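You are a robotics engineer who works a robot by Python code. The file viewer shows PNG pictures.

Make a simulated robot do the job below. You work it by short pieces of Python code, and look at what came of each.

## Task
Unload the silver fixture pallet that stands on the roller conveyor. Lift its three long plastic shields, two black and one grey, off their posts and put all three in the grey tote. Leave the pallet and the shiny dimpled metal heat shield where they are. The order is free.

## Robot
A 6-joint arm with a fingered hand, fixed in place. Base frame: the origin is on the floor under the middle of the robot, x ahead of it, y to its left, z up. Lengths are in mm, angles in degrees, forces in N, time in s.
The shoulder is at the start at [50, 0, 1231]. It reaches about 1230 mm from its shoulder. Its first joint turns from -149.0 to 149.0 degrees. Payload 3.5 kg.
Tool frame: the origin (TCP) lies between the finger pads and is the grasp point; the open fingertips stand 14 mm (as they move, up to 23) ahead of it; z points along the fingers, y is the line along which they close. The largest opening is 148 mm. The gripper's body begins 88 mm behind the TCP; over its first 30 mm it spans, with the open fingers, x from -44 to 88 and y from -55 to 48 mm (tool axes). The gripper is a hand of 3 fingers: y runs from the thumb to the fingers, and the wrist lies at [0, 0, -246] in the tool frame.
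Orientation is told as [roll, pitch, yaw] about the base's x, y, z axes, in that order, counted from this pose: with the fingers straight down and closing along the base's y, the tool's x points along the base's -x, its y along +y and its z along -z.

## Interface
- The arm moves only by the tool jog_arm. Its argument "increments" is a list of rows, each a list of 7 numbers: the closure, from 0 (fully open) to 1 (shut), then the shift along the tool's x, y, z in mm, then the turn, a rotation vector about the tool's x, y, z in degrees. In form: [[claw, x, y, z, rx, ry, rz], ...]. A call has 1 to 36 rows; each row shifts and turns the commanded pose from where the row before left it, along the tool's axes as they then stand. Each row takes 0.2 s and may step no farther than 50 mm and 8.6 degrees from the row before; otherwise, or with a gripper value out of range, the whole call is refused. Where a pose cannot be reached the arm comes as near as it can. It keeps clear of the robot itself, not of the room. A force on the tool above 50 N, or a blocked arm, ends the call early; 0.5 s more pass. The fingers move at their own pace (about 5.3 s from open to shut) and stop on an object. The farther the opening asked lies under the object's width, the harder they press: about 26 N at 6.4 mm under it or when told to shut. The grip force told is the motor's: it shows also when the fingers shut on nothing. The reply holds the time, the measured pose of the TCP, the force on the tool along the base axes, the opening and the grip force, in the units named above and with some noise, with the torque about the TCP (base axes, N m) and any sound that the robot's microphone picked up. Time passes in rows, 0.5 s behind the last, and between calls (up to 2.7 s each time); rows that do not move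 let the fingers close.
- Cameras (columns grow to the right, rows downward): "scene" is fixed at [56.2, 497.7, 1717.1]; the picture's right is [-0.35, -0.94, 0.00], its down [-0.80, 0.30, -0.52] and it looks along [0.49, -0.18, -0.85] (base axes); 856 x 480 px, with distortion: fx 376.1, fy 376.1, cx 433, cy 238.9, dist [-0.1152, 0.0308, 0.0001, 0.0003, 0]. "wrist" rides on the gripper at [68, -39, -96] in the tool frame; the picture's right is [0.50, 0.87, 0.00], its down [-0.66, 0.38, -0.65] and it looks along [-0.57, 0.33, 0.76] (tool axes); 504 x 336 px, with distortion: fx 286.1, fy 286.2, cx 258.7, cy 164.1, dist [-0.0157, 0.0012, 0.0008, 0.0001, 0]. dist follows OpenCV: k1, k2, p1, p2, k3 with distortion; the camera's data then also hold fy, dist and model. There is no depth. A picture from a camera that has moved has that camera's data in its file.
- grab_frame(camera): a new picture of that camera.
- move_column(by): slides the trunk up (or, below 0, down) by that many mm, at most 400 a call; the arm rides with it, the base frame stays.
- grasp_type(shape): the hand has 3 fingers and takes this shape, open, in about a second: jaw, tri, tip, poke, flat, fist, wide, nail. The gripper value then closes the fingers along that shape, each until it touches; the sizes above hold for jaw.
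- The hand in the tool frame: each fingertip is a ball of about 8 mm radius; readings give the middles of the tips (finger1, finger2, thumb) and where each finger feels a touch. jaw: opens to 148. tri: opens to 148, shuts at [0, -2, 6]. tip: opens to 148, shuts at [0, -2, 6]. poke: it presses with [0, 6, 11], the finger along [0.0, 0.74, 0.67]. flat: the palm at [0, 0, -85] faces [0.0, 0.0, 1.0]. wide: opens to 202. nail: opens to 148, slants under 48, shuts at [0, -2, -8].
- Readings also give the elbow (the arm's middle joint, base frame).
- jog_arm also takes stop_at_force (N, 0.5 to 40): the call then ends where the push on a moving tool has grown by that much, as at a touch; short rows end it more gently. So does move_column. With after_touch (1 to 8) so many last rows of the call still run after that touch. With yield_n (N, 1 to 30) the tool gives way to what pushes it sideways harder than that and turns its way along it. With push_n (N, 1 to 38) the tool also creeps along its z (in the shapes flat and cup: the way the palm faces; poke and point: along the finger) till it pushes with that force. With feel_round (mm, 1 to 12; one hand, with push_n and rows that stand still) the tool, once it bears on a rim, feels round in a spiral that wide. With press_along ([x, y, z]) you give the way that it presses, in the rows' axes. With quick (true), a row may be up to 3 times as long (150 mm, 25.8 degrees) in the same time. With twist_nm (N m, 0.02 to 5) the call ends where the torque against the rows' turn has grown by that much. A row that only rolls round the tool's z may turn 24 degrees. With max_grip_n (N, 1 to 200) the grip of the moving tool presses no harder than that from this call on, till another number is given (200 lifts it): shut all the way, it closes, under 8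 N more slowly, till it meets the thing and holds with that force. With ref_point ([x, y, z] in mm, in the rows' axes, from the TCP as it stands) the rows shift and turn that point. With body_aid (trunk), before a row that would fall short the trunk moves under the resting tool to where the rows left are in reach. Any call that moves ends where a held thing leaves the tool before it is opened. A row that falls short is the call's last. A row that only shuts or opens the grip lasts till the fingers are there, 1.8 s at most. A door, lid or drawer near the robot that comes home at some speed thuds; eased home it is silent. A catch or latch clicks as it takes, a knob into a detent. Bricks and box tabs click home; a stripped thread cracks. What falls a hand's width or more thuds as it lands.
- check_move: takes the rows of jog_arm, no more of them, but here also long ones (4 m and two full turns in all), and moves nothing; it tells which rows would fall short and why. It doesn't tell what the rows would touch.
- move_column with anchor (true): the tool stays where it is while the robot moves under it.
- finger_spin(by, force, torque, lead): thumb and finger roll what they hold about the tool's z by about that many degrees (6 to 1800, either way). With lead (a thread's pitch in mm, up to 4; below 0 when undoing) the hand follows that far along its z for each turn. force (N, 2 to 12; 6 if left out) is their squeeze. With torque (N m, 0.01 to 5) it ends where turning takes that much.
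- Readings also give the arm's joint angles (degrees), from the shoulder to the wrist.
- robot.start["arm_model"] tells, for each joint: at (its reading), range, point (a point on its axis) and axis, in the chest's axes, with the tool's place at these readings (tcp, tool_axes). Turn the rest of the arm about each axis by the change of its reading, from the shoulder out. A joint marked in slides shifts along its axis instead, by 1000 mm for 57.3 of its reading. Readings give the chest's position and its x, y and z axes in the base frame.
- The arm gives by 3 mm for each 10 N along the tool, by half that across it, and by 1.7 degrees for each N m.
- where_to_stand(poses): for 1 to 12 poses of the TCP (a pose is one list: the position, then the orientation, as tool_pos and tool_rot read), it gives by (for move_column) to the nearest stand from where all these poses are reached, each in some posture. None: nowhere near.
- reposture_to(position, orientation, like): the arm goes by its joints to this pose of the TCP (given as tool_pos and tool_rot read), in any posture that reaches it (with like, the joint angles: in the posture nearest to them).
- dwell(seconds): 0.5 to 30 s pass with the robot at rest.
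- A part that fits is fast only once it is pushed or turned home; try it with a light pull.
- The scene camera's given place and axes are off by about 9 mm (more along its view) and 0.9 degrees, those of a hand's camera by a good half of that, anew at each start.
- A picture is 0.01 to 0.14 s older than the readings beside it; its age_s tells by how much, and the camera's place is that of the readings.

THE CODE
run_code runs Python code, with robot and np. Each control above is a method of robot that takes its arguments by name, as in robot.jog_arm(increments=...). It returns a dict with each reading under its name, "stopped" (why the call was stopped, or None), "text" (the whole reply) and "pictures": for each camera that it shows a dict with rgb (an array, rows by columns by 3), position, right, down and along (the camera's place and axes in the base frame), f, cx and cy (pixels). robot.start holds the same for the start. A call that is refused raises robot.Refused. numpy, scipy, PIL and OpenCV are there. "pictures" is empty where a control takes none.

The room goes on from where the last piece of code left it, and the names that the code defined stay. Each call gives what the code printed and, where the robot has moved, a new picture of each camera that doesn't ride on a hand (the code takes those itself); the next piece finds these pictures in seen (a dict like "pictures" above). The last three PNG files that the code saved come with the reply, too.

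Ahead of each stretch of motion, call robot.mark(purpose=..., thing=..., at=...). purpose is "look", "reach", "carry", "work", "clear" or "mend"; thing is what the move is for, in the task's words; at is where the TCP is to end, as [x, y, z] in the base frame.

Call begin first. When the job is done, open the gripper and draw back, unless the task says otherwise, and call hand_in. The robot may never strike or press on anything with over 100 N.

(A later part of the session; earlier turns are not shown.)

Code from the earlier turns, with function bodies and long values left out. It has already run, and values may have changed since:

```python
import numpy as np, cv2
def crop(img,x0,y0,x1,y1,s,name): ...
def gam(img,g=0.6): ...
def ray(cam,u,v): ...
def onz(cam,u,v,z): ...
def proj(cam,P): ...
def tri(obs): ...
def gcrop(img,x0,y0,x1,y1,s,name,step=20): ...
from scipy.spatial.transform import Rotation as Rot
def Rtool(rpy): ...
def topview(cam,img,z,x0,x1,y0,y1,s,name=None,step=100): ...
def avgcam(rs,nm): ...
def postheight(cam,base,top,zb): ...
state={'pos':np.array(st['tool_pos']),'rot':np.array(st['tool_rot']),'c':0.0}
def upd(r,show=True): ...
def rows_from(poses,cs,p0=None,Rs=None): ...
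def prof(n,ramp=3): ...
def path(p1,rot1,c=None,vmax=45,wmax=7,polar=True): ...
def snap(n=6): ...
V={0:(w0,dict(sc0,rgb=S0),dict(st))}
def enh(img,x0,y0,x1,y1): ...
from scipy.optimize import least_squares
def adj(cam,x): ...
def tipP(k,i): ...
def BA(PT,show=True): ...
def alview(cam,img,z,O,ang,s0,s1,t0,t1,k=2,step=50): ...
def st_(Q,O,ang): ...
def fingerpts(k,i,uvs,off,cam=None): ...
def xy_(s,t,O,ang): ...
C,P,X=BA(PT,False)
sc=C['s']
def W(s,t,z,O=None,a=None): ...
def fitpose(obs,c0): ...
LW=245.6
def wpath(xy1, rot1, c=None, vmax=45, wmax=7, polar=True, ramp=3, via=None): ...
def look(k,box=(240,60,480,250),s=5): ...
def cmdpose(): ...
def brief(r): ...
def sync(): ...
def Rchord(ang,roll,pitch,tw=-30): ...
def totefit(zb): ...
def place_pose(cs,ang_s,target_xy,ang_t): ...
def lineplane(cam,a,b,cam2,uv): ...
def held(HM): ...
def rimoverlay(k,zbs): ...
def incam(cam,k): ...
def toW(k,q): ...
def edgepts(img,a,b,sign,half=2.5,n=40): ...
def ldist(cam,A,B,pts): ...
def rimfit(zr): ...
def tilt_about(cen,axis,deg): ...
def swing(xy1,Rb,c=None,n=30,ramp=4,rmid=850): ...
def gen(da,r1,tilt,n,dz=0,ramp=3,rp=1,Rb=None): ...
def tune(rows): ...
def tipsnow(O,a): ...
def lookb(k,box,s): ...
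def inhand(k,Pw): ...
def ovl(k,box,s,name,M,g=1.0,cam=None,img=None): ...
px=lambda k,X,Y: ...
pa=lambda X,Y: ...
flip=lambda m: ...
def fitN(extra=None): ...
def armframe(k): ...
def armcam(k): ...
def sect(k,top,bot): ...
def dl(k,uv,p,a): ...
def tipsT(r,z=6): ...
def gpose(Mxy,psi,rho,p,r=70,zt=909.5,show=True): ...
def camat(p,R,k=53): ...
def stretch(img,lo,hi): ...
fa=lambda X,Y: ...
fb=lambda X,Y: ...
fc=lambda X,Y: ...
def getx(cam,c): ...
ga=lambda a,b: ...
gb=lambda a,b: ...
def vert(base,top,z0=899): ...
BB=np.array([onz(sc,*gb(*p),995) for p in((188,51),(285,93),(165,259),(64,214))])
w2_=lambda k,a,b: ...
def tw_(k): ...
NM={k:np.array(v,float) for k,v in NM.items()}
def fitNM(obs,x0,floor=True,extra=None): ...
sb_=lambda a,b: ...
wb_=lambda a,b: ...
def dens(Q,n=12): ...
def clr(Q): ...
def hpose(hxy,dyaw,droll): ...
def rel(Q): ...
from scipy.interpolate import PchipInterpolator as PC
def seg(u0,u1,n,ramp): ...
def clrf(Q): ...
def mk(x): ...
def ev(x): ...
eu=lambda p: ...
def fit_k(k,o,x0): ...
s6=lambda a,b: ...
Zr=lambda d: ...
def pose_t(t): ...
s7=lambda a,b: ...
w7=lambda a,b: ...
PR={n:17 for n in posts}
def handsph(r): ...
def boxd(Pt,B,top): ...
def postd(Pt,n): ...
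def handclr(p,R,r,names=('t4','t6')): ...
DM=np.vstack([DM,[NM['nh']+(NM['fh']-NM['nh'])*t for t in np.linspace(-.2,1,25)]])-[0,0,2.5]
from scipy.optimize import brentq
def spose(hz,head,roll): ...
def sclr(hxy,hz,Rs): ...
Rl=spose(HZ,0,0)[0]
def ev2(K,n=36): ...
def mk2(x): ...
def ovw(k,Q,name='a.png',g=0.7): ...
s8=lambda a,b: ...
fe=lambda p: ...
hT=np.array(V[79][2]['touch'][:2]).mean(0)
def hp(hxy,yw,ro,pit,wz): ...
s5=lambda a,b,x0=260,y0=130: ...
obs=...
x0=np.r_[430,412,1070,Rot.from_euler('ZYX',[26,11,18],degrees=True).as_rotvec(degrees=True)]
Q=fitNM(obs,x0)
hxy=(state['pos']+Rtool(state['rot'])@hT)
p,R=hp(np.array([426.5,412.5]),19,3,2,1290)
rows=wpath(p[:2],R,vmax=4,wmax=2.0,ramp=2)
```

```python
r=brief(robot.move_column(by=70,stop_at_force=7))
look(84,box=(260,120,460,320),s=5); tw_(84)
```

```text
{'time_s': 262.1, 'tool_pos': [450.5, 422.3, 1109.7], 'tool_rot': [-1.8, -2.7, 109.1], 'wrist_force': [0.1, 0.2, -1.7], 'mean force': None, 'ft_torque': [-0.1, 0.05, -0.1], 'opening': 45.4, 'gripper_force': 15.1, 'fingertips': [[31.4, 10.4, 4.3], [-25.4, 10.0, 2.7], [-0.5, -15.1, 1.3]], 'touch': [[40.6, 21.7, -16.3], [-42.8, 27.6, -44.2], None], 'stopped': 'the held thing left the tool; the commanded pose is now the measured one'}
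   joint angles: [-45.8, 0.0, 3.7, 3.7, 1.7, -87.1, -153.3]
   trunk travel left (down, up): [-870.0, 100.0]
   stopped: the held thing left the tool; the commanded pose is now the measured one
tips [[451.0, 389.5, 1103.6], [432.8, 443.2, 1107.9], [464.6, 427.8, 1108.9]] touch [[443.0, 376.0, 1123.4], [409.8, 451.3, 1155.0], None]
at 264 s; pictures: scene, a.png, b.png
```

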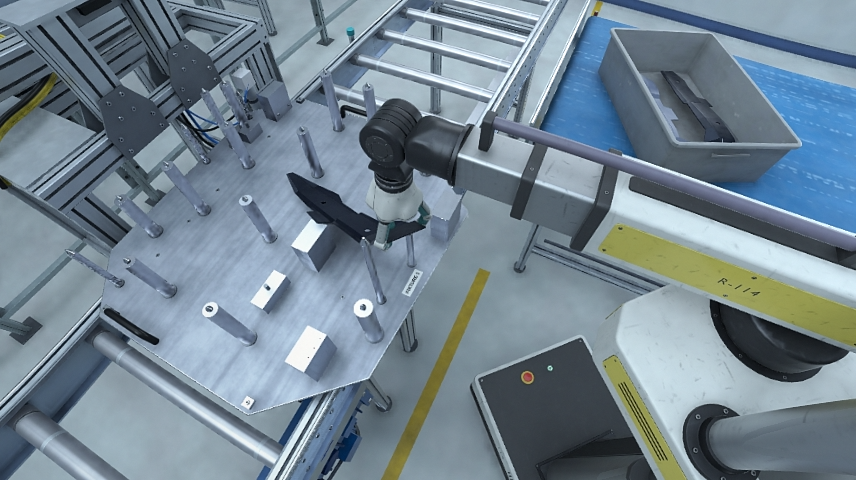

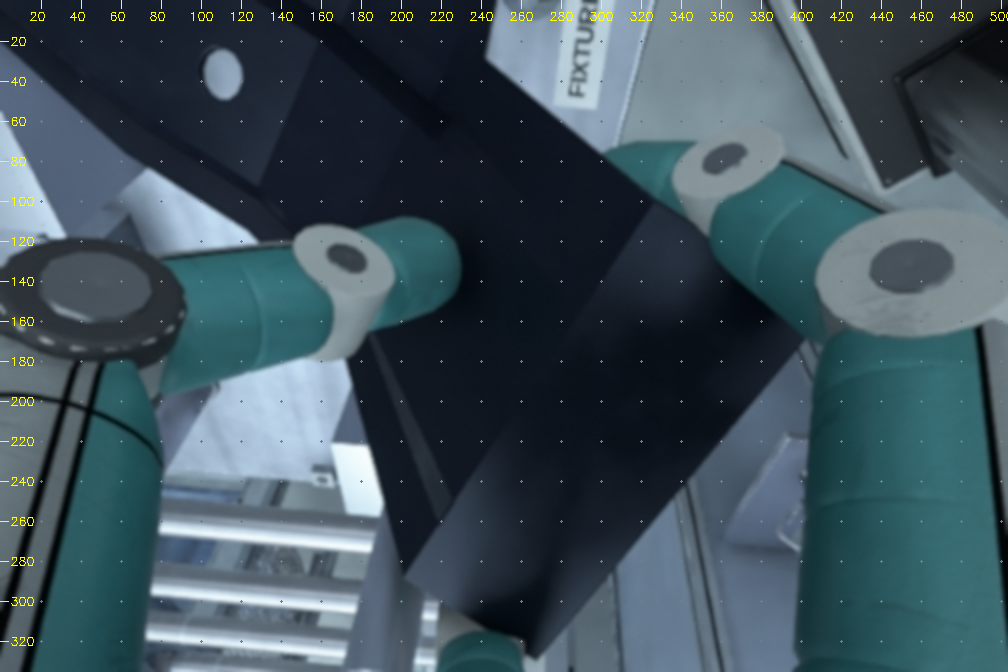

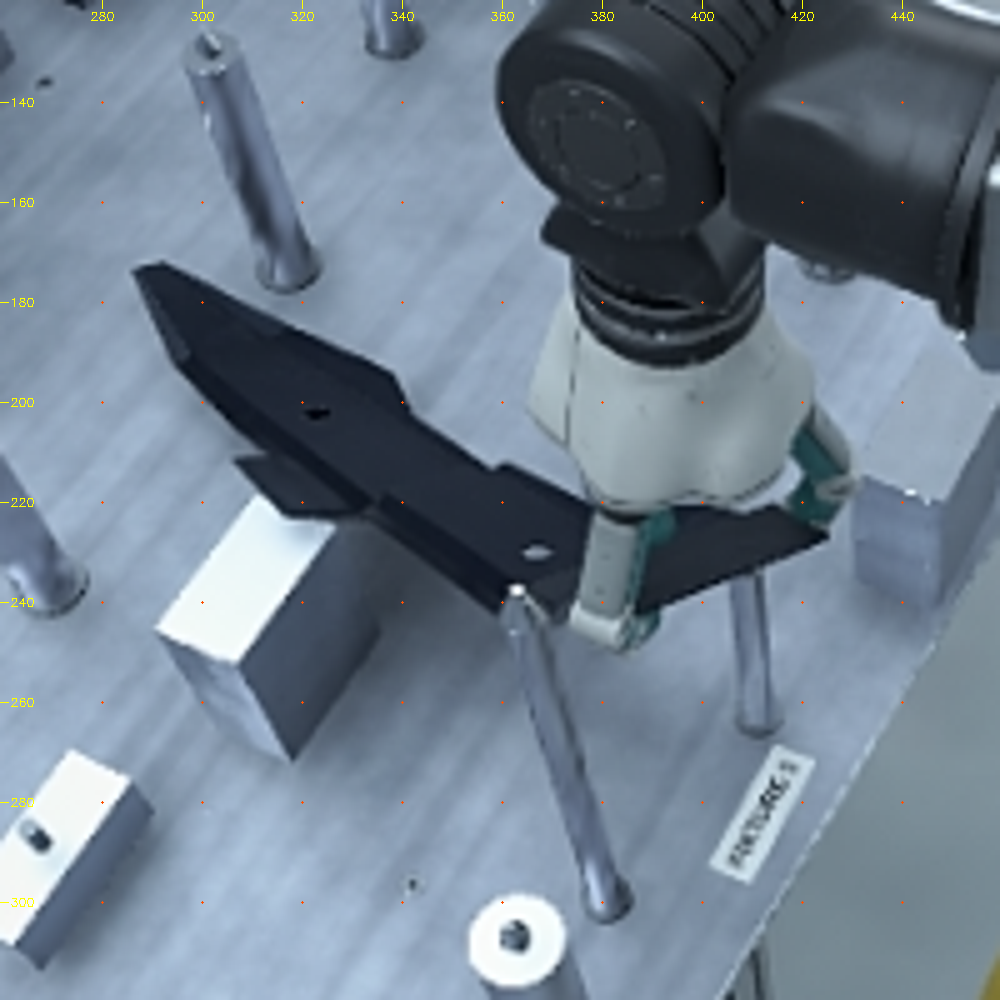

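```python
s5=lambda a,b,x0=260,y0=120:(x0+a/5-.5,y0+b/5-.5)
obs=[('tipR',sc,s5(131,271),1),('tipL',sc,s5(163,261),1.5),('bendR',sc,s5(171,361),1.5),('fh',sc,s5(317,412),1),('rfar',sc,s5(234,461),1),('lwide',sc,s5(395,374),1),('endL',sc,s5(831,537),1),('nh',sc,s5(537,551),1),('rtab',sc,s5(284,517),1.5),
     ('endL',C[84],wb_(802,338),2),('endR',C[84],wb_(535,660),2),('cornerR',C[84],wb_(404,576),2),('nh',C[84],wb_(222,73),2),('tLrn',C[84],wb_(485,58),4)]
x0=np.r_[440,420,1130,Rot.from_euler('ZYX',[26,27,18],degrees=True).as_rotvec(degrees=True)]
Q=fitNM(obs,x0)
for k,v in Q.items(): print(k,v.round(0))
ovl(84,(260,120,460,320),5,'b.png',Q,0.7); ovw(84,Q)
sync(); print(state['pos'],state['rot'],state['c'])
hxy=(state['pos']+Rtool(state['rot'])@hT); print('hinge',hxy)
print(V[84][2]['text'])
print(Rot.from_matrix(Rl).as_euler('ZYX',degrees=True), PR)
```

```text
[ 442.3  423.2 1132.3   10.9   29.4   21.9] [ 0.2  0.2  0.6 -1.4  0.6  0.7 -0.   0.4  0.2  0.7 -0.2 -0.5 -2.1 -0.7
 -1.   1.1  0.6 -0.7  5.  -0.5 -1.4 -0.6 -0.5 -0.   1.4  1.3 -2.4  0.7
  2. ]
yaw,pitch,roll [26.5 26.1 17.6]
endR [ 402.  451. 1155.]
cornerR [ 430.  463. 1145.]
bend2R [ 460.  483. 1072.]
bend1R [ 491.  499. 1047.]
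rroot [592. 543. 995.]
rtab [ 597.  570. 1010.]
rfar [664. 594. 970.]
rfroot [676. 577. 947.]
rk [720. 595. 931.]
bendR [781. 622. 921.]
tipR [837. 632. 941.]
tipL [842. 610. 945.]
bendLc [805. 555. 905.]
lwide [746. 510. 909.]
lkink [699. 503. 926.]
lstep [623. 473. 965.]
tLrf [ 553.  442. 1006.]
tLf [ 528.  393. 1024.]
tLn [ 500.  379. 1044.]
tLrn [ 481.  410. 1054.]
cornerL [ 455.  383. 1120.]
endL [ 428.  372. 1131.]
nh [ 520.  472. 1033.]
fh [710. 553. 935.]
[ 450.35  421.81 1110.58] [ -1.96  -2.92 109.26] 0.96
hinge [ 427.35  413.18 1141.22]
time_s: 262.1
tool_pos: [450.5, 422.3, 1109.7]
tool_rot: [-1.8, -2.7, 109.1]
wrist_force: [0.1, 0.2, -1.7]
ft_torque: [-0.1, 0.05, -0.1]
opening: 45.4
gripper_force: 15.1
shape: wide
fingertips: [[31.4, 10.4, 4.3], [-25.4, 10.0, 2.7], [-0.5, -15.1, 1.3]]
touch: [[40.6, 21.7, -16.3], [-42.8, 27.6, -44.2], -]
joint angles: [-45.8, 0.0, 3.7, 3.7, 1.7, -87.1, -153.3]
elbow: [375.9, 335.0, 1355.2]
trunk travel left (down, up): [-870.0, 100.0]
chest position: [-0.4, 1.3, 1354.9]
chest axes: [[1.0, 0.0001, -0.0001], [-0.0001, 1.0, -0.0001], [0.0001, 0.0001, 1.0]]
stopped: the held thing left the tool; the commanded pose is now the measured one
[ 2.98 29.4   1.47] {'t1': 17, 't2': 17, 't3': 17, 't4': 8.5, 't6': 8.5, 't7': 17, 't5': 17, 'e1': 17, 'e2': 17, 'e3': 17, 'g1': 17, 'g2': 17, 'm1': 17, 'm2': 17, 'w1': 17, 'w2': 17}
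at 266 s; pictures: scene, b.png, a.png
```

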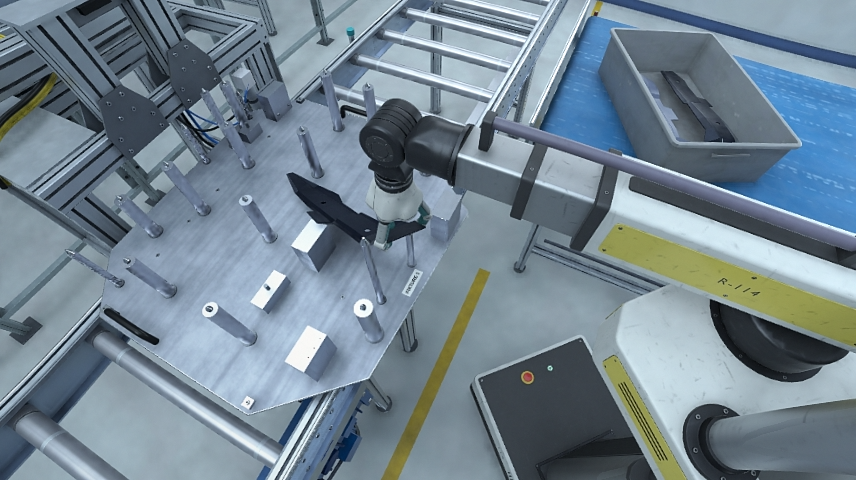

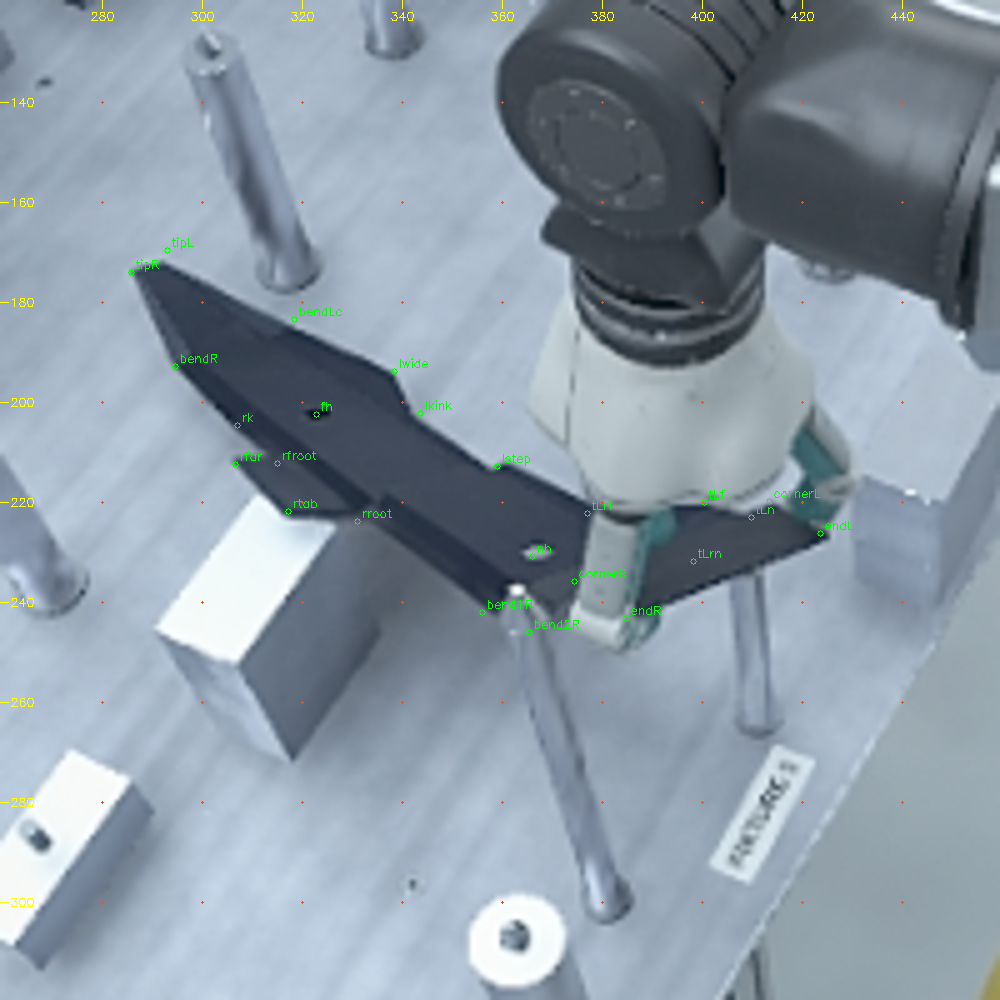

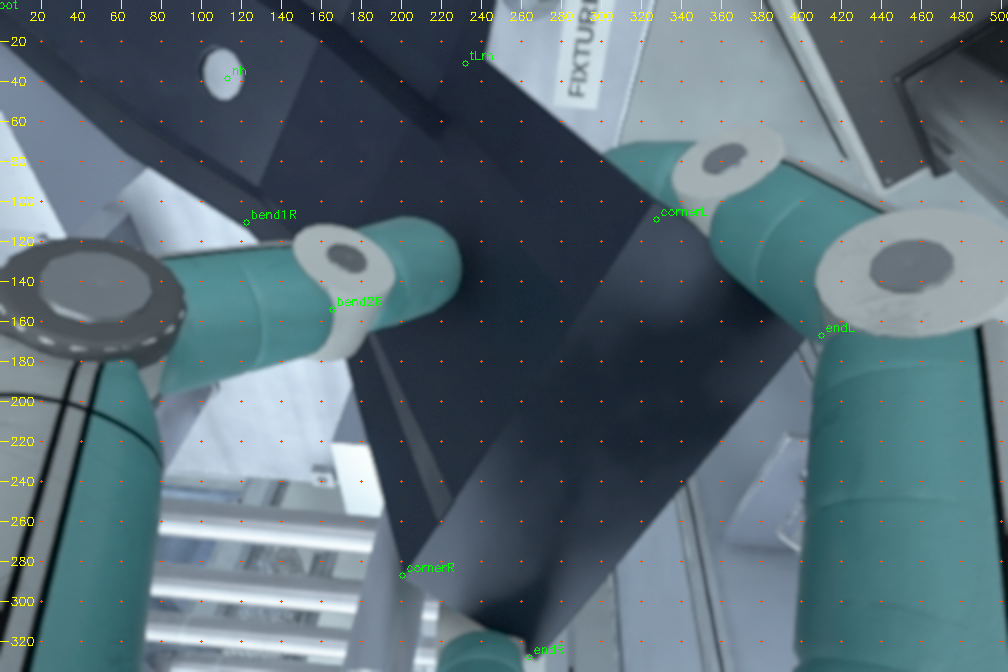

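```python
names=list(NM); A_=np.array([NM[n] for n in names]); B_=np.array([Q[n] for n in names])
rot_,_=Rot.align_vectors(B_-B_.mean(0),A_-A_.mean(0)); Rs84=rot_.as_matrix(); ts84=B_.mean(0)-Rs84@A_.mean(0)
r84=V[84][2]; Rh=Rtool(r84['tool_rot']); ph=np.array(r84['tool_pos'])
Rin=Rh.T@Rs84; tin=Rh.T@(ts84-ph)   # model->tool
f1=np.array(r84['touch'][0]); f2=np.array(r84['touch'][1]); hax=(f2-f1)/np.linalg.norm(f2-f1); hm=(f1+f2)/2
zfl=(DM@Rs84.T+ts84)[:,2].min(); print('floor',zfl,len(DM))
def hinge(p,R):
    def T(a):
        H=Rot.from_rotvec(np.radians(a)*hax).as_matrix()
        return R@H@Rin, p+R@(hm+H@(tin-hm))
    a=brentq(lambda a:(DM@T(a)[0].T+T(a)[1])[:,2].min()-zfl,-30,30); return (*T(a),a)
def clr(k,wz=1355):
    p,R=hp(np.array(k[:2]),k[2],k[3],k[4],wz); Rs,ts,a=hinge(p,R); D=DM@Rs.T+ts
    S,_=handsph(25); Pt=p+S[:,:3]@R.T
    e=Rot.from_matrix(Rs@Zr(-2.6)).as_euler('ZYX',degrees=True)
    return np.r_[[postd(D,n).min() for n in('t4','t6','g2','m1','e2')],boxd(D,BB,998).min(),(postd(Pt,'t4')-S[:,3]).min(),(postd(Pt,'t6')-S[:,3]).min(),a,e]
np.set_printoptions(linewidth=200,suppress=True)
print('t4 t6 g2 m1 e2 BB h4 h6 a  head pitch roll')
for k in[(427.4,413.2,19.3,3,2),(431,410,19.3,3,-3),(431,410,19.3,-6,-3),(431,410,19.3,-14,-3),(431,410,24,-14,-3),(474,393,30,-14,-3),(474,393,30,-6,-3),(474,393,28,3,-3),(506,434,30,-14,-3),(522,510,20,-14,-3),(521,577,11,-14,-3)]:
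    print(k,clr(k).round(1))
```

```text
floor 902.8775372960918 245
t4 t6 g2 m1 e2 BB h4 h6 a  head pitch roll
(427.4, 413.2, 19.3, 3, 2) [ 17.3   3.   24.7  99.2 151.3  -1.7   8.4  38.4   0.2  24.2  26.9  16.6]
(431, 410, 19.3, 3, -3) [ 22.2   2.6  12.1 107.6 155.    6.1  10.9  39.1  -4.8  22.8  27.2  17. ]
(431, 410, 19.3, -6, -3) [ 21.8  -0.4 -13.3 133.9 172.9  17.5   9.1  38.9  -4.3  18.2  27.9   6.9]
(431, 410, 19.3, -14, -3) [ 22.3   4.8 -10.4 160.  194.4  35.7   7.9  42.   -3.3  14.   28.4  -2.3]
(431, 410, 24, -14, -3) [ 21.6   4.9  -7.7 140.  173.5  18.3   8.9  43.8  -3.3  18.7  28.4  -2.3]
(474, 393, 30, -14, -3) [ 55.6  47.6  -9.5 134.  140.5  38.4  40.4  36.   -3.3  24.7  28.4  -2.3]
(474, 393, 30, -6, -3) [ 55.8  39.1  -0.3 108.4 128.   18.9  41.1  35.6  -4.3  28.9  27.9   6.9]
(474, 393, 28, 3, -3) [ 56.8  31.9  21.4  90.5 122.   11.2  43.1  32.5  -4.8  31.5  27.2  17. ]
(506, 434, 30, -14, -3) [ 54.6  78.3  -8.9 103.   88.5  38.1  46.5  61.8  -3.3  24.7  28.4  -2.3]
(522, 510, 20, -14, -3) [ 90.6 116.5  -4.7  73.   63.   21.7  87.9 106.6  -3.3  14.7  28.4  -2.3]
(521, 577, 11, -14, -3) [104.8 151.  -13.2  45.6  62.8  32.4 103.4 157.6  -3.3   5.7  28.4  -2.3]
at 266 s; pictures: none, as the robot has not moved
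```

```python
from scipy.optimize import minimize
k0=np.array([427.4,413.2,19.3,3,2]); kE=np.array([521,577,16.7,-11,-3])
print(clr(kE).round(1))
def mkK(x): 
    return np.array([k0,np.r_[x[0:4],-2],np.r_[x[4:8],-3],np.r_[x[8:12],-3],kE])
def pathK(K,n=30):
    u=np.r_[0,np.cumsum(np.linalg.norm(np.diff(K[:,:2],axis=0),axis=1))]; sp=PC(u,K); return sp,u[-1]
def evK(K,n=30):
    sp,L=pathK(K); return np.array([clr(sp(t)) for t in np.linspace(0,L,n)]),L
def cost(x):
    K=mkK(x); E,L=evK(K,24); E=E[1:]
    want=np.array([12,10,14,14,14,12,16,12])
    return (np.maximum(want-E[:,:8],0)**2).sum()+L*0.5+0.3*(np.diff(K[:,2:4],axis=0)**2).sum()
x=np.array([460,402,25,3, 500,430,27,0, 520,500,22,-5.])
res=minimize(cost,x,method='Powell',options=dict(maxiter=6,xtol=.2,ftol=1e-3,maxfev=900)); K3=mkK(res.x); print(res.fun); print(K3.round(1))
E,L=evK(K3,24); print(L); print('t4 t6 g2 m1 e2 BB h4 h6 a  head pitch roll'); print(E.round(0))
```

```text
[108.4 162.9  30.6  18.5  10.   34.6 107.6 158.8  -3.5  13.   28.4   1.1]
296.38082978818346
[[427.4 413.2  19.3   3.    2. ]
 [475.  399.1  24.4   5.3  -2. ]
 [498.3 442.2  27.3  -0.   -3. ]
 [521.  504.3  22.2  -4.5  -3. ]
 [521.  577.   16.7 -11.   -3. ]]
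237.4501953085113
t4 t6 g2 m1 e2 BB h4 h6 a  head pitch roll
[[ 17.   3.  25.  99. 151.  -2.   8.  38.   0.  24.  27.  17.]
 [ 29.   5.  20.  99. 144.   4.  16.  33.  -1.  26.  27.  18.]
 [ 38.  10.  17.  97. 137.   9.  24.  31.  -2.  27.  27.  19.]
 [ 44.  18.  14.  95. 130.  13.  31.  30.  -3.  28.  27.  19.]
 [ 49.  26.  13.  93. 123.  16.  36.  31.  -3.  29.  27.  19.]
 [ 53.  33.  13.  91. 117.  18.  41.  31.  -4.  29.  27.  19.]
 [ 53.  39.  15.  86. 109.  17.  41.  32.  -4.  30.  27.  19.]
 [ 50.  46.  18.  78. 100.  16.  40.  35.  -4.  30.  27.  17.]
 [ 47.  54.  20.  70.  90.  17.  38.  39.  -5.  30.  27.  16.]
 [ 46.  63.  23.  63.  80.  13.  39.  46.  -5.  29.  27.  14.]
 [ 49.  71.  23.  59.  72.  11.  43.  53.  -5.  29.  27.  13.]
 [ 54.  75.  22.  56.  63.  11.  49.  61.  -5.  28.  27.  12.]
 [ 61.  80.  19.  55.  54.  13.  56.  69.  -5.  27.  27.  12.]
 [ 69.  86.  16.  54.  46.  14.  65.  77.  -5.  26.  28.  11.]
 [ 77.  92.  14.  52.  39.  17.  73.  86.  -5.  24.  28.  10.]
 [ 83.  98.  14.  49.  33.  20.  81.  94.  -5.  23.  28.   9.]
 [ 88. 105.  15.  45.  29.  23.  85. 101.  -4.  22.  28.   8.]
 [ 91. 112.  17.  41.  26.  25.  87. 108.  -4.  21.  28.   8.]
 [ 94. 119.  20.  36.  22.  27.  91. 116.  -4.  19.  28.   7.]
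 [ 97. 127.  22.  31.  19.  26.  96. 124.  -4.  18.  28.   6.]
 [100. 136.  24.  27.  17.  27. 101. 132.  -4.  17.  28.   5.]
 [102. 144.  26.  24.  14.  29. 103. 141.  -4.  16.  28.   3.]
 [105. 153.  28.  21.  12.  31. 105. 150.  -4.  14.  28.   2.]
 [108. 163.  31.  18.  10.  35. 108. 159.  -4.  13.  28.   1.]]
at 266 s; pictures: none, as the robot has not moved
```

```python
Z26=Zr(2.6)
def stz(Rs,ts,P): return (Z26@(Rs.T@(np.array(P,float)-ts)-NM['nh']))
print({n:(Z26@(NM[n]-NM['nh'])).round(0).tolist() for n in NM})
for kk in[kE]:
  for wz in(1355,1330,1310,1300,1295):
    p,R=hp(kk[:2],kk[2],kk[3],kk[4],wz); Rs,ts,a=hinge(p,R)
    print(wz,clr(kk,wz).round(0),[stz(Rs,ts,b).round(0).tolist() for b in BB])
```

```text
{'endR': [-159.0, 43.0, 46.0], 'cornerR': [-127.0, 44.0, 50.0], 'bend2R': [-63.0, 36.0, 2.0], 'bend1R': [-21.0, 36.0, -5.0], 'rroot': [101.0, 37.0, -2.0], 'rtab': [108.0, 65.0, 11.0], 'rfar': [190.0, 59.0, 10.0], 'rfroot': [204.0, 34.0, -3.0], 'rk': [254.0, 35.0, 5.0], 'bendR': [318.0, 41.0, 25.0], 'tipR': [358.0, 40.0, 70.0], 'tipL': [352.0, 19.0, 78.0], 'bendLc': [320.0, -32.0, 29.0], 'lwide': [254.0, -57.0, 6.0], 'lkink': [205.0, -47.0, -3.0], 'lstep': [115.0, -44.0, -6.0], 'tLrf': [28.0, -44.0, -4.0], 'tLf': [-18.0, -78.0, 3.0], 'tLn': [-54.0, -79.0, 7.0], 'tLrn': [-63.0, -42.0, 3.0], 'cornerL': [-124.0, -44.0, 48.0], 'endL': [-155.0, -44.0, 45.0], 'nh': [0.0, 0.0, 0.0], 'fh': [228.0, -0.0, 6.0]}
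1355 [108. 163.  31.  18.  10.  35. 108. 159.  -4.  13.  28.   1.] [[17.0, -20.0, -35.0], [-17.0, -45.0, -53.0], [-55.0, 23.0, -74.0], [-21.0, 49.0, -56.0]]
1330 [108. 152.  32.  26.   7.  21. 108. 149.  -7.  13.  25.   2.] [[1.0, -20.0, -22.0], [-34.0, -45.0, -37.0], [-74.0, 23.0, -57.0], [-39.0, 48.0, -42.0]]
1310 [108. 146.  33.  31.   9.   9. 108. 144. -10.  13.  22.   2.] [[-10.0, -20.0, -10.0], [-46.0, -44.0, -24.0], [-86.0, 23.0, -42.0], [-51.0, 49.0, -29.0]]
1300 [108. 144.  34.  34.  10.   5. 108. 141. -11.  12.  21.   2.] [[-15.0, -19.0, -4.0], [-51.0, -44.0, -16.0], [-92.0, 23.0, -34.0], [-56.0, 49.0, -22.0]]
1295 [108. 143.  34.  35.  10.   1. 108. 139. -12.  12.  20.   2.] [[-17.0, -19.0, -0.0], [-54.0, -44.0, -13.0], [-95.0, 23.0, -30.0], [-59.0, 49.0, -18.0]]
at 266 s; pictures: none, as the robot has not moved
```

```python
def endf(x):
    p,R=hp(x[:2],x[2],-11,-3,x[3]); Rs,ts,a=hinge(p,R); q=stz(Rs,ts,BB[0]); h=Rot.from_matrix(Rs@Zr(-2.6)).as_euler('ZYX',degrees=True)[0]
    return [q[0]+5,q[1]+9,q[2]+3,(h-12.5)*5]
xe=least_squares(endf,[530,570,16,1300]).x; print(xe)
kE=np.array([xe[0],xe[1],xe[2],-11,-3])
for wz in(1355,1330,1310,xe[3]): print(wz,clr(kE,wz).round(0))
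x=np.array([475,399,24.4,5, 499,442,27.3,0, 524,504,22,-4.5])
res=minimize(cost,x,method='Powell',options=dict(maxiter=6,xtol=.2,ftol=1e-3,maxfev=700)); K3=mkK(res.x); print(res.fun); print(K3.round(1))
E,L=evK(K3,24); print(L); print('t4 t6 g2 m1 e2 BB h4 h6 a  head pitch roll'); print(E.round(0))
```

```text
[ 514.6   564.95   16.75 1303.61]
1355 [ 98. 150.  19.  23.  23.  28.  97. 147.  -4.  13.  28.   1.]
1330 [ 98. 139.  21.  28.  19.  16.  97. 137.  -7.  13.  25.   2.]
1310 [ 97. 133.  21.  32.  19.   5.  97. 131. -10.  13.  22.   2.]
1303.6144495409321 [ 97. 131.  22.  34.  20.   0.  97. 129. -11.  12.  21.   2.]
244.95372712897486
[[427.4 413.2  19.3   3.    2. ]
 [486.2 402.5  24.4   7.   -2. ]
 [492.7 427.1  27.5   2.5  -3. ]
 [537.6 510.9  21.9  -4.6  -3. ]
 [514.6 564.9  16.7 -11.   -3. ]]
238.94191210991573
t4 t6 g2 m1 e2 BB h4 h6 a  head pitch roll
[[ 17.   3.  25.  99. 151.  -2.   8.  38.   0.  24.  27.  17.]
 [ 28.   8.  19.  96. 141.   5.  15.  32.  -1.  26.  27.  19.]
 [ 37.  15.  14.  94. 131.  11.  23.  30.  -1.  27.  27.  20.]
 [ 44.  24.  12.  92. 123.  16.  32.  30.  -2.  28.  27.  21.]
 [ 50.  31.  12.  89. 115.  20.  39.  31.  -2.  29.  27.  21.]
 [ 55.  38.  13.  87. 109.  21.  44.  32.  -3.  30.  27.  21.]
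 [ 57.  42.  17.  84. 105.  21.  47.  33.  -4.  31.  27.  21.]
 [ 53.  48.  22.  75.  97.  16.  43.  35.  -4.  31.  27.  19.]
 [ 47.  55.  27.  65.  89.  14.  38.  39.  -5.  31.  27.  17.]
 [ 47.  62.  26.  61.  81.  12.  39.  45.  -5.  30.  27.  15.]
 [ 50.  70.  24.  59.  72.  12.  44.  52.  -5.  29.  27.  14.]
 [ 56.  75.  21.  58.  62.  13.  51.  60.  -5.  29.  27.  13.]
 [ 64.  80.  17.  57.  52.  15.  60.  69.  -5.  28.  27.  13.]
 [ 73.  86.  14.  56.  42.  18.  69.  78.  -5.  27.  27.  12.]
 [ 83.  93.  14.  55.  33.  21.  79.  88.  -5.  25.  27.  11.]
 [ 91. 100.  15.  53.  26.  24.  88.  97.  -5.  24.  28.  11.]
 [ 99. 107.  16.  50.  20.  27.  96. 105.  -5.  23.  28.  10.]
 [104. 113.  17.  47.  16.  30. 101. 112.  -5.  22.  28.   9.]
 [107. 120.  18.  44.  14.  32. 103. 118.  -4.  21.  28.   8.]
 [108. 126.  20.  41.  14.  33. 104. 124.  -4.  19.  28.   7.]
 [108. 132.  20.  37.  15.  32. 106. 130.  -4.  18.  28.   5.]
 [106. 138.  20.  33.  17.  30. 106. 135.  -4.  16.  28.   4.]
 [102. 144.  20.  28.  20.  28. 103. 141.  -4.  15.  28.   3.]
 [ 98. 150.  19.  23.  23.  28.  97. 147.  -4.  13.  28.   1.]]
at 266 s; pictures: none, as the robot has not moved
```

```python
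K3=mkK(np.array([476,404,24.4,5, 499,440,27.3,0.5, 521,505,22,-4.5]))
E,L=evK(K3,24); print(L,E[1:,:8].min(0).round(0))
sp,L=pathK(K3)
def seg(t0,t1,step=12,ramp=2):
    n=int(np.ceil((t1-t0)/step))+ramp; s=prof(n,ramp); wz=(state['pos']-LW*Rtool(state['rot'])[:,2])[2]
    poses=[hp(k[:2],k[2],k[3],k[4],wz) for k in sp(t0+(t1-t0)*s)]; state['plan']=poses
    return rows_from(poses,[state['c']]*n)
sync(); rows=seg(0,105,step=13.2); print(len(rows)); print(np.array(rows).round(1)); print(robot.check_move(increments=rows)['text'][:200])
robot.mark(purpose="mend",thing="narrow black plastic shield",at=[float(v) for v in hp(kE[:2],kE[2],kE[3],kE[4],1355)[0]])
r=brief(robot.jog_arm(increments=rows,stop_at_force=5))
look(85,box=(240,110,440,310),s=5); tw_(85)
r85=V[85][2]; Rs,ts,a=hinge(np.array(r85['tool_pos']),Rtool(r85['tool_rot'])); Q={n:Rs@v+ts for n,v in NM.items()}
ovl(85,(240,110,440,310),5,'b.png',Q,0.7); ovw(85,Q)
```

```text
221.09392675451733 [26.  7. 14. 23. 22.  3. 14. 30.]
10
[[  1.    3.3  -4.   -0.1  -0.5  -0.6  -0.5]
 [  1.    5.7  -7.8  -0.3  -1.   -0.7  -1. ]
 [  1.    6.4 -11.2  -0.6  -1.3  -0.6  -1.4]
 [  1.    4.6 -10.1  -0.6  -1.   -0.2  -1.3]
 [  1.    3.2  -8.6  -0.6  -0.7   0.1  -1.1]
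 [  1.   -3.6 -10.4   0.2  -0.5   1.1  -1.1]
 [  1.   -8.7 -12.    0.4  -0.4   1.8  -0.9]
 [  1.   -8.9 -11.4  -0.1  -0.1   1.6  -0.4]
 [  1.   -4.8  -6.9  -0.3   0.    0.7   0.2]
 [  1.   -2.4  -3.5  -0.2  -0.    0.3   0.2]]
every row is in reach
fingertips at the last pose, as now bent (base frame): [[529.0, 427.0, 1107.0], [503.0, 479.0, 1109.0], [538.0, 467.0, 1108.0]]
{'time_s': 272.6, 'tool_pos': [524.2, 459.7, 1108.9], 'tool_rot': [2.8, 0.6, 117.2], 'wrist_force': [-0.8, -0.3, 0.3], 'mean force': None, 'ft_torque': [0.01, -0.1, -0.01], 'opening': 45.4, 'gripper_force': 14.6, 'fingertips': [[32.6, 10.2, 2.9], [-26.4, 10.5, 1.6], [-0.5, -15.1, 1.3]], 'touch': [[39.5, 20.4, -16.0], [-42.2, 27.1, -45.0], [-1.3, -9.6, 4.2]], 'stopped': None}
   joint angles: [-44.1, 0.0, 6.6, 6.7, 0.3, -92.8, -163.1]
   trunk travel left (down, up): [-870.0, 100.0]
tips [[529.9, 426.0, 1106.8], [502.7, 478.3, 1107.5], [537.3, 467.0, 1106.9]] touch [[524.7, 415.8, 1126.3], [482.6, 486.3, 1154.7], [532.0, 465.1, 1104.2]]
at 273 s; pictures: scene, b.png, a.png
```

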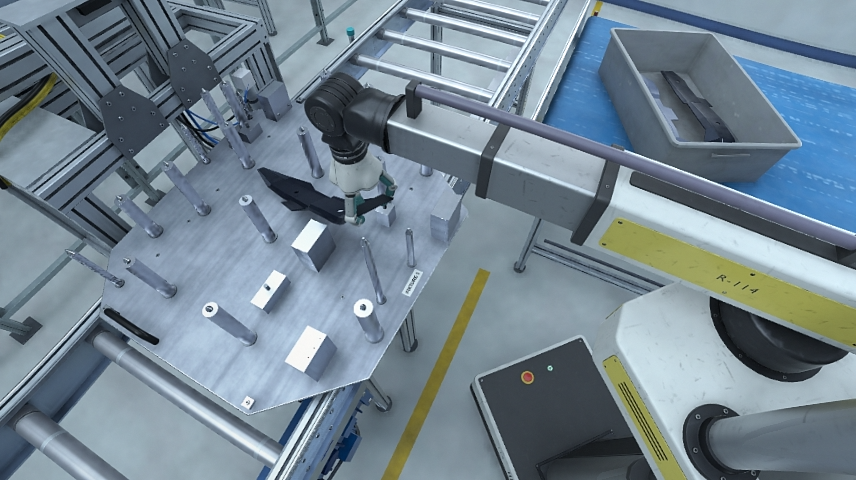

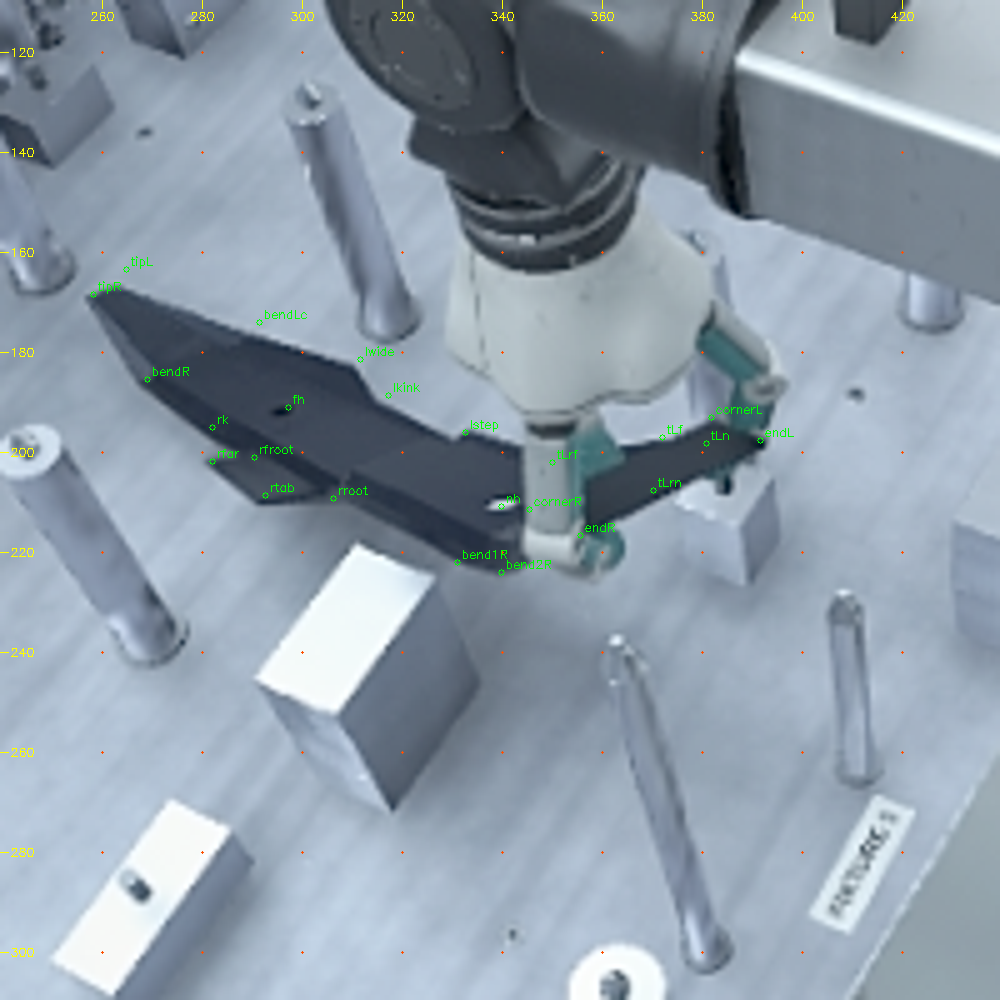

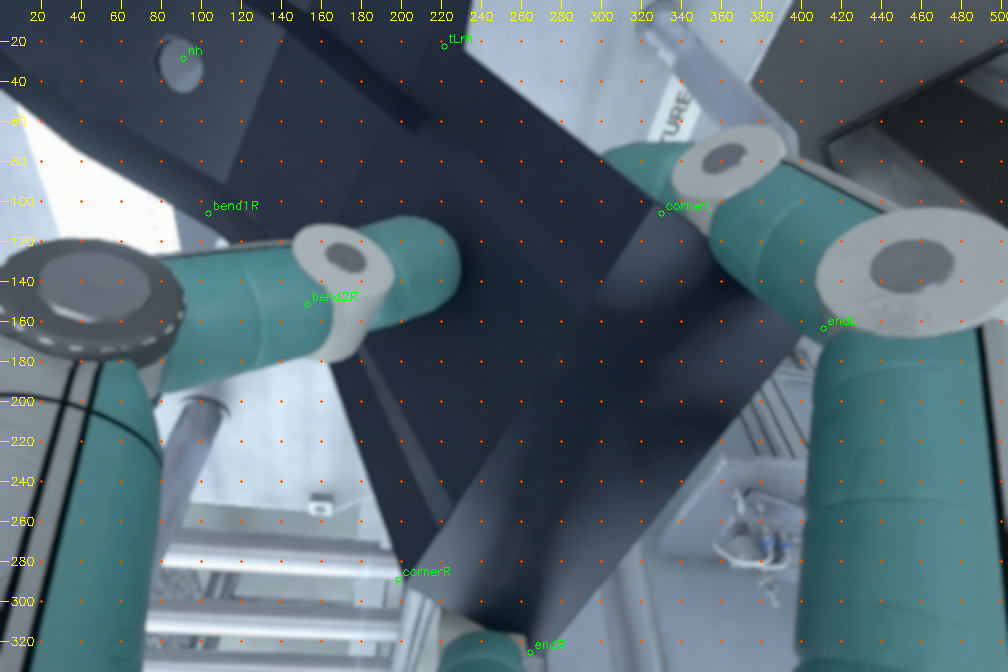

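```python
sync(); rows=seg(105,L,step=14.6); print(len(rows)); print(robot.check_move(increments=rows)['text'][:200])
r=brief(robot.jog_arm(increments=rows,stop_at_force=5))
look(86,box=(220,110,420,310),s=5); tw_(86)
r_=V[86][2]; Rs,ts,a=hinge(np.array(r_['tool_pos']),Rtool(r_['tool_rot'])); Q={n:Rs@v+ts for n,v in NM.items()}
Q.update({'B%d'%i:b for i,b in enumerate(BB)})
ovl(86,(220,110,420,310),5,'b.png',Q,0.7); ovw(86,Q)
```

```text
10
every row is in reach
fingertips at the last pose, as now bent (base frame): [[537.0, 531.0, 1119.0], [520.0, 586.0, 1108.0], [553.0, 569.0, 1113.0]]
{'time_s': 277.5, 'tool_pos': [539.2, 564.3, 1115.2], 'tool_rot': [2.8, 10.9, 106.7], 'wrist_force': [0.3, 0.6, -1.0], 'mean force': None, 'ft_torque': [0.01, -0.02, -0.01], 'opening': 45.9, 'gripper_force': 15.2, 'fingertips': [[32.0, 9.6, 3.1], [-25.5, 10.3, 0.8], [-0.5, -15.1, 1.3]], 'touch': [[40.7, 19.9, -16.6], [-42.9, 27.1, -42.9], [-1.2, -10.5, 4.7]], 'stopped': None}
   joint angles: [-51.5, 0.0, 9.7, 9.8, -7.3, -98.5, -145.5]
   trunk travel left (down, up): [-870.0, 100.0]
tips [[539.0, 530.9, 1118.7], [522.1, 585.3, 1110.1], [553.6, 568.7, 1113.1]] touch [[531.5, 523.7, 1140.1], [500.8, 605.5, 1150.5], [549.0, 567.4, 1109.9]]
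at 277 s; pictures: scene, b.png, a.png
```

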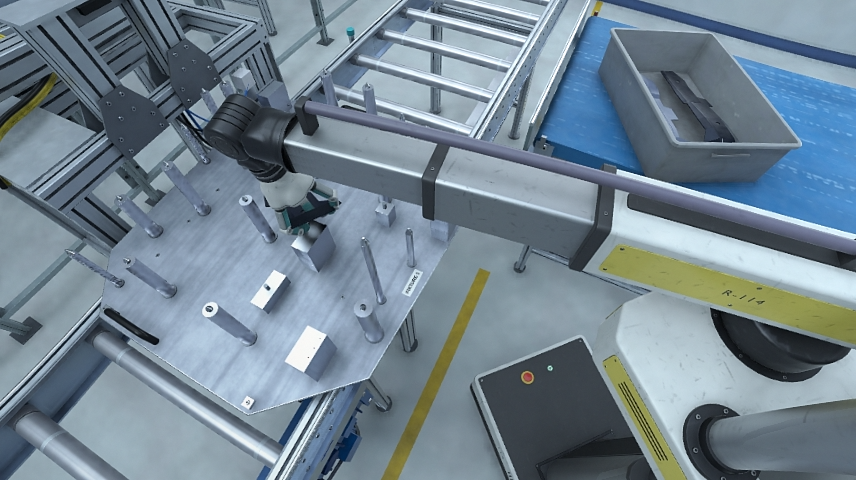

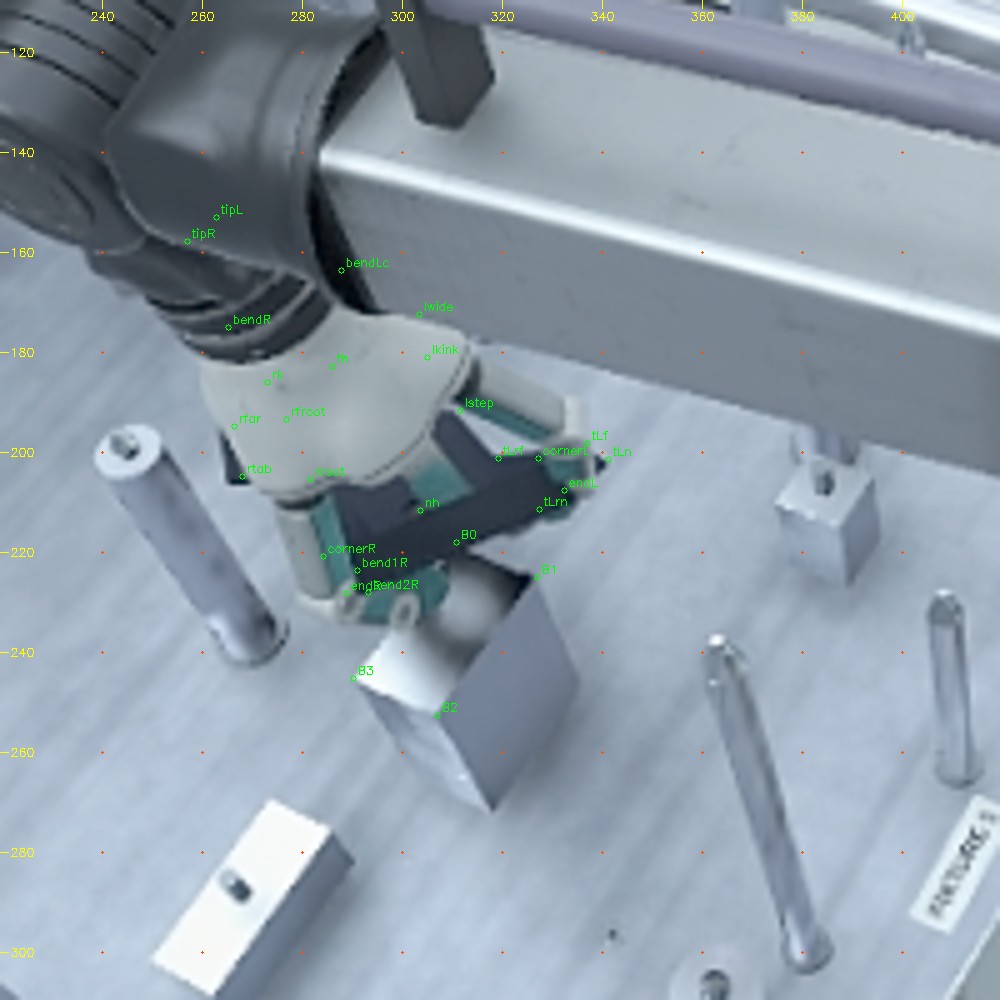

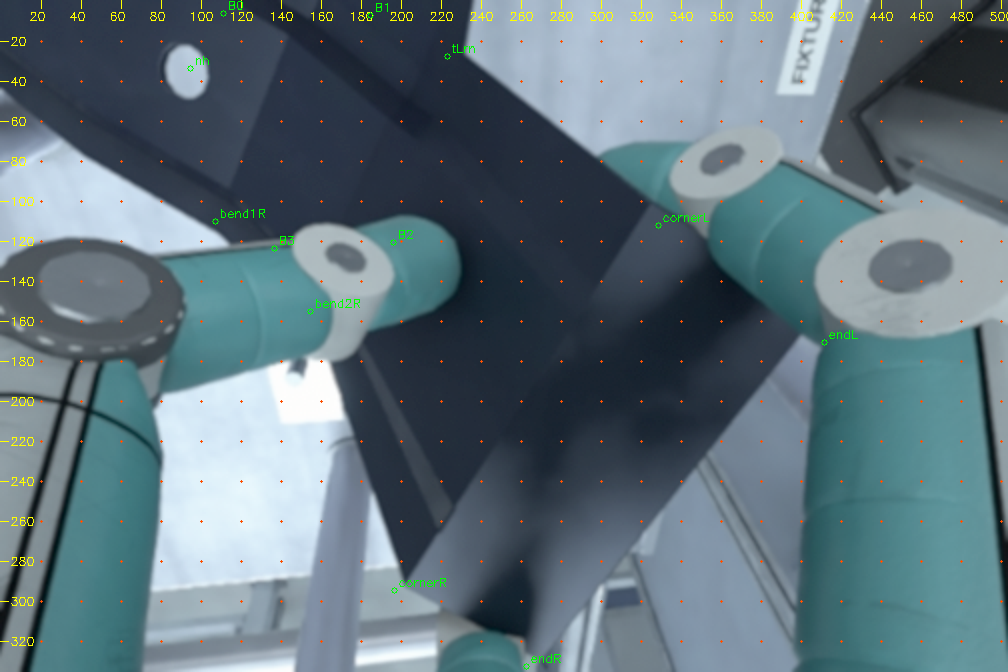

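```python
robot.mark(purpose="mend",thing="narrow black plastic shield",at=[539,564,1063])
r=brief(robot.move_column(by=-52,stop_at_force=5))
look(87,box=(220,110,420,310),s=5); tw_(87)
r_=V[87][2]; Rs,ts,a=hinge(np.array(r_['tool_pos']),Rtool(r_['tool_rot'])); Q={n:Rs@v+ts for n,v in NM.items()}; print(a,stz(Rs,ts,BB[0]))
Q.update({'B%d'%i:b for i,b in enumerate(BB)})
ovl(87,(220,110,420,310),5,'b.png',Q,0.7); ovw(87,Q)
```

```text
{'time_s': 281.5, 'tool_pos': [537.4, 563.6, 1063.2], 'tool_rot': [1.5, 11.2, 106.5], 'wrist_force': [-0.8, 0.0, 0.8], 'mean force': None, 'ft_torque': [0.06, -0.33, -0.02], 'opening': 47.9, 'gripper_force': 14.8, 'fingertips': [[32.0, 9.6, 3.1], [-25.8, 11.4, 1.8], [-0.7, -19.4, 1.1]], 'touch': [[39.8, 20.6, -15.6], [-44.4, 27.5, -43.9], [-2.6, -15.2, 5.5]], 'stopped': 'the force on the tool changed by as much as was asked; the commanded pose is now the measured one'}
   joint angles: [-51.9, 0.0, 9.7, 9.7, -8.4, -97.8, -145.1]
   trunk travel left (down, up): [-819.0, 151.0]
   stopped: the force on the tool changed by as much as was asked; the commanded pose is now the measured one
tips [[537.2, 530.2, 1066.6], [519.3, 584.3, 1056.7], [555.9, 569.5, 1061.5]] touch [[528.2, 523.4, 1086.8], [497.3, 606.2, 1098.3], [551.4, 569.2, 1056.9]]
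-9.300229035763042 [-4.13 -8.32 -2.54]
at 281 s; pictures: scene, b.png, a.png
```

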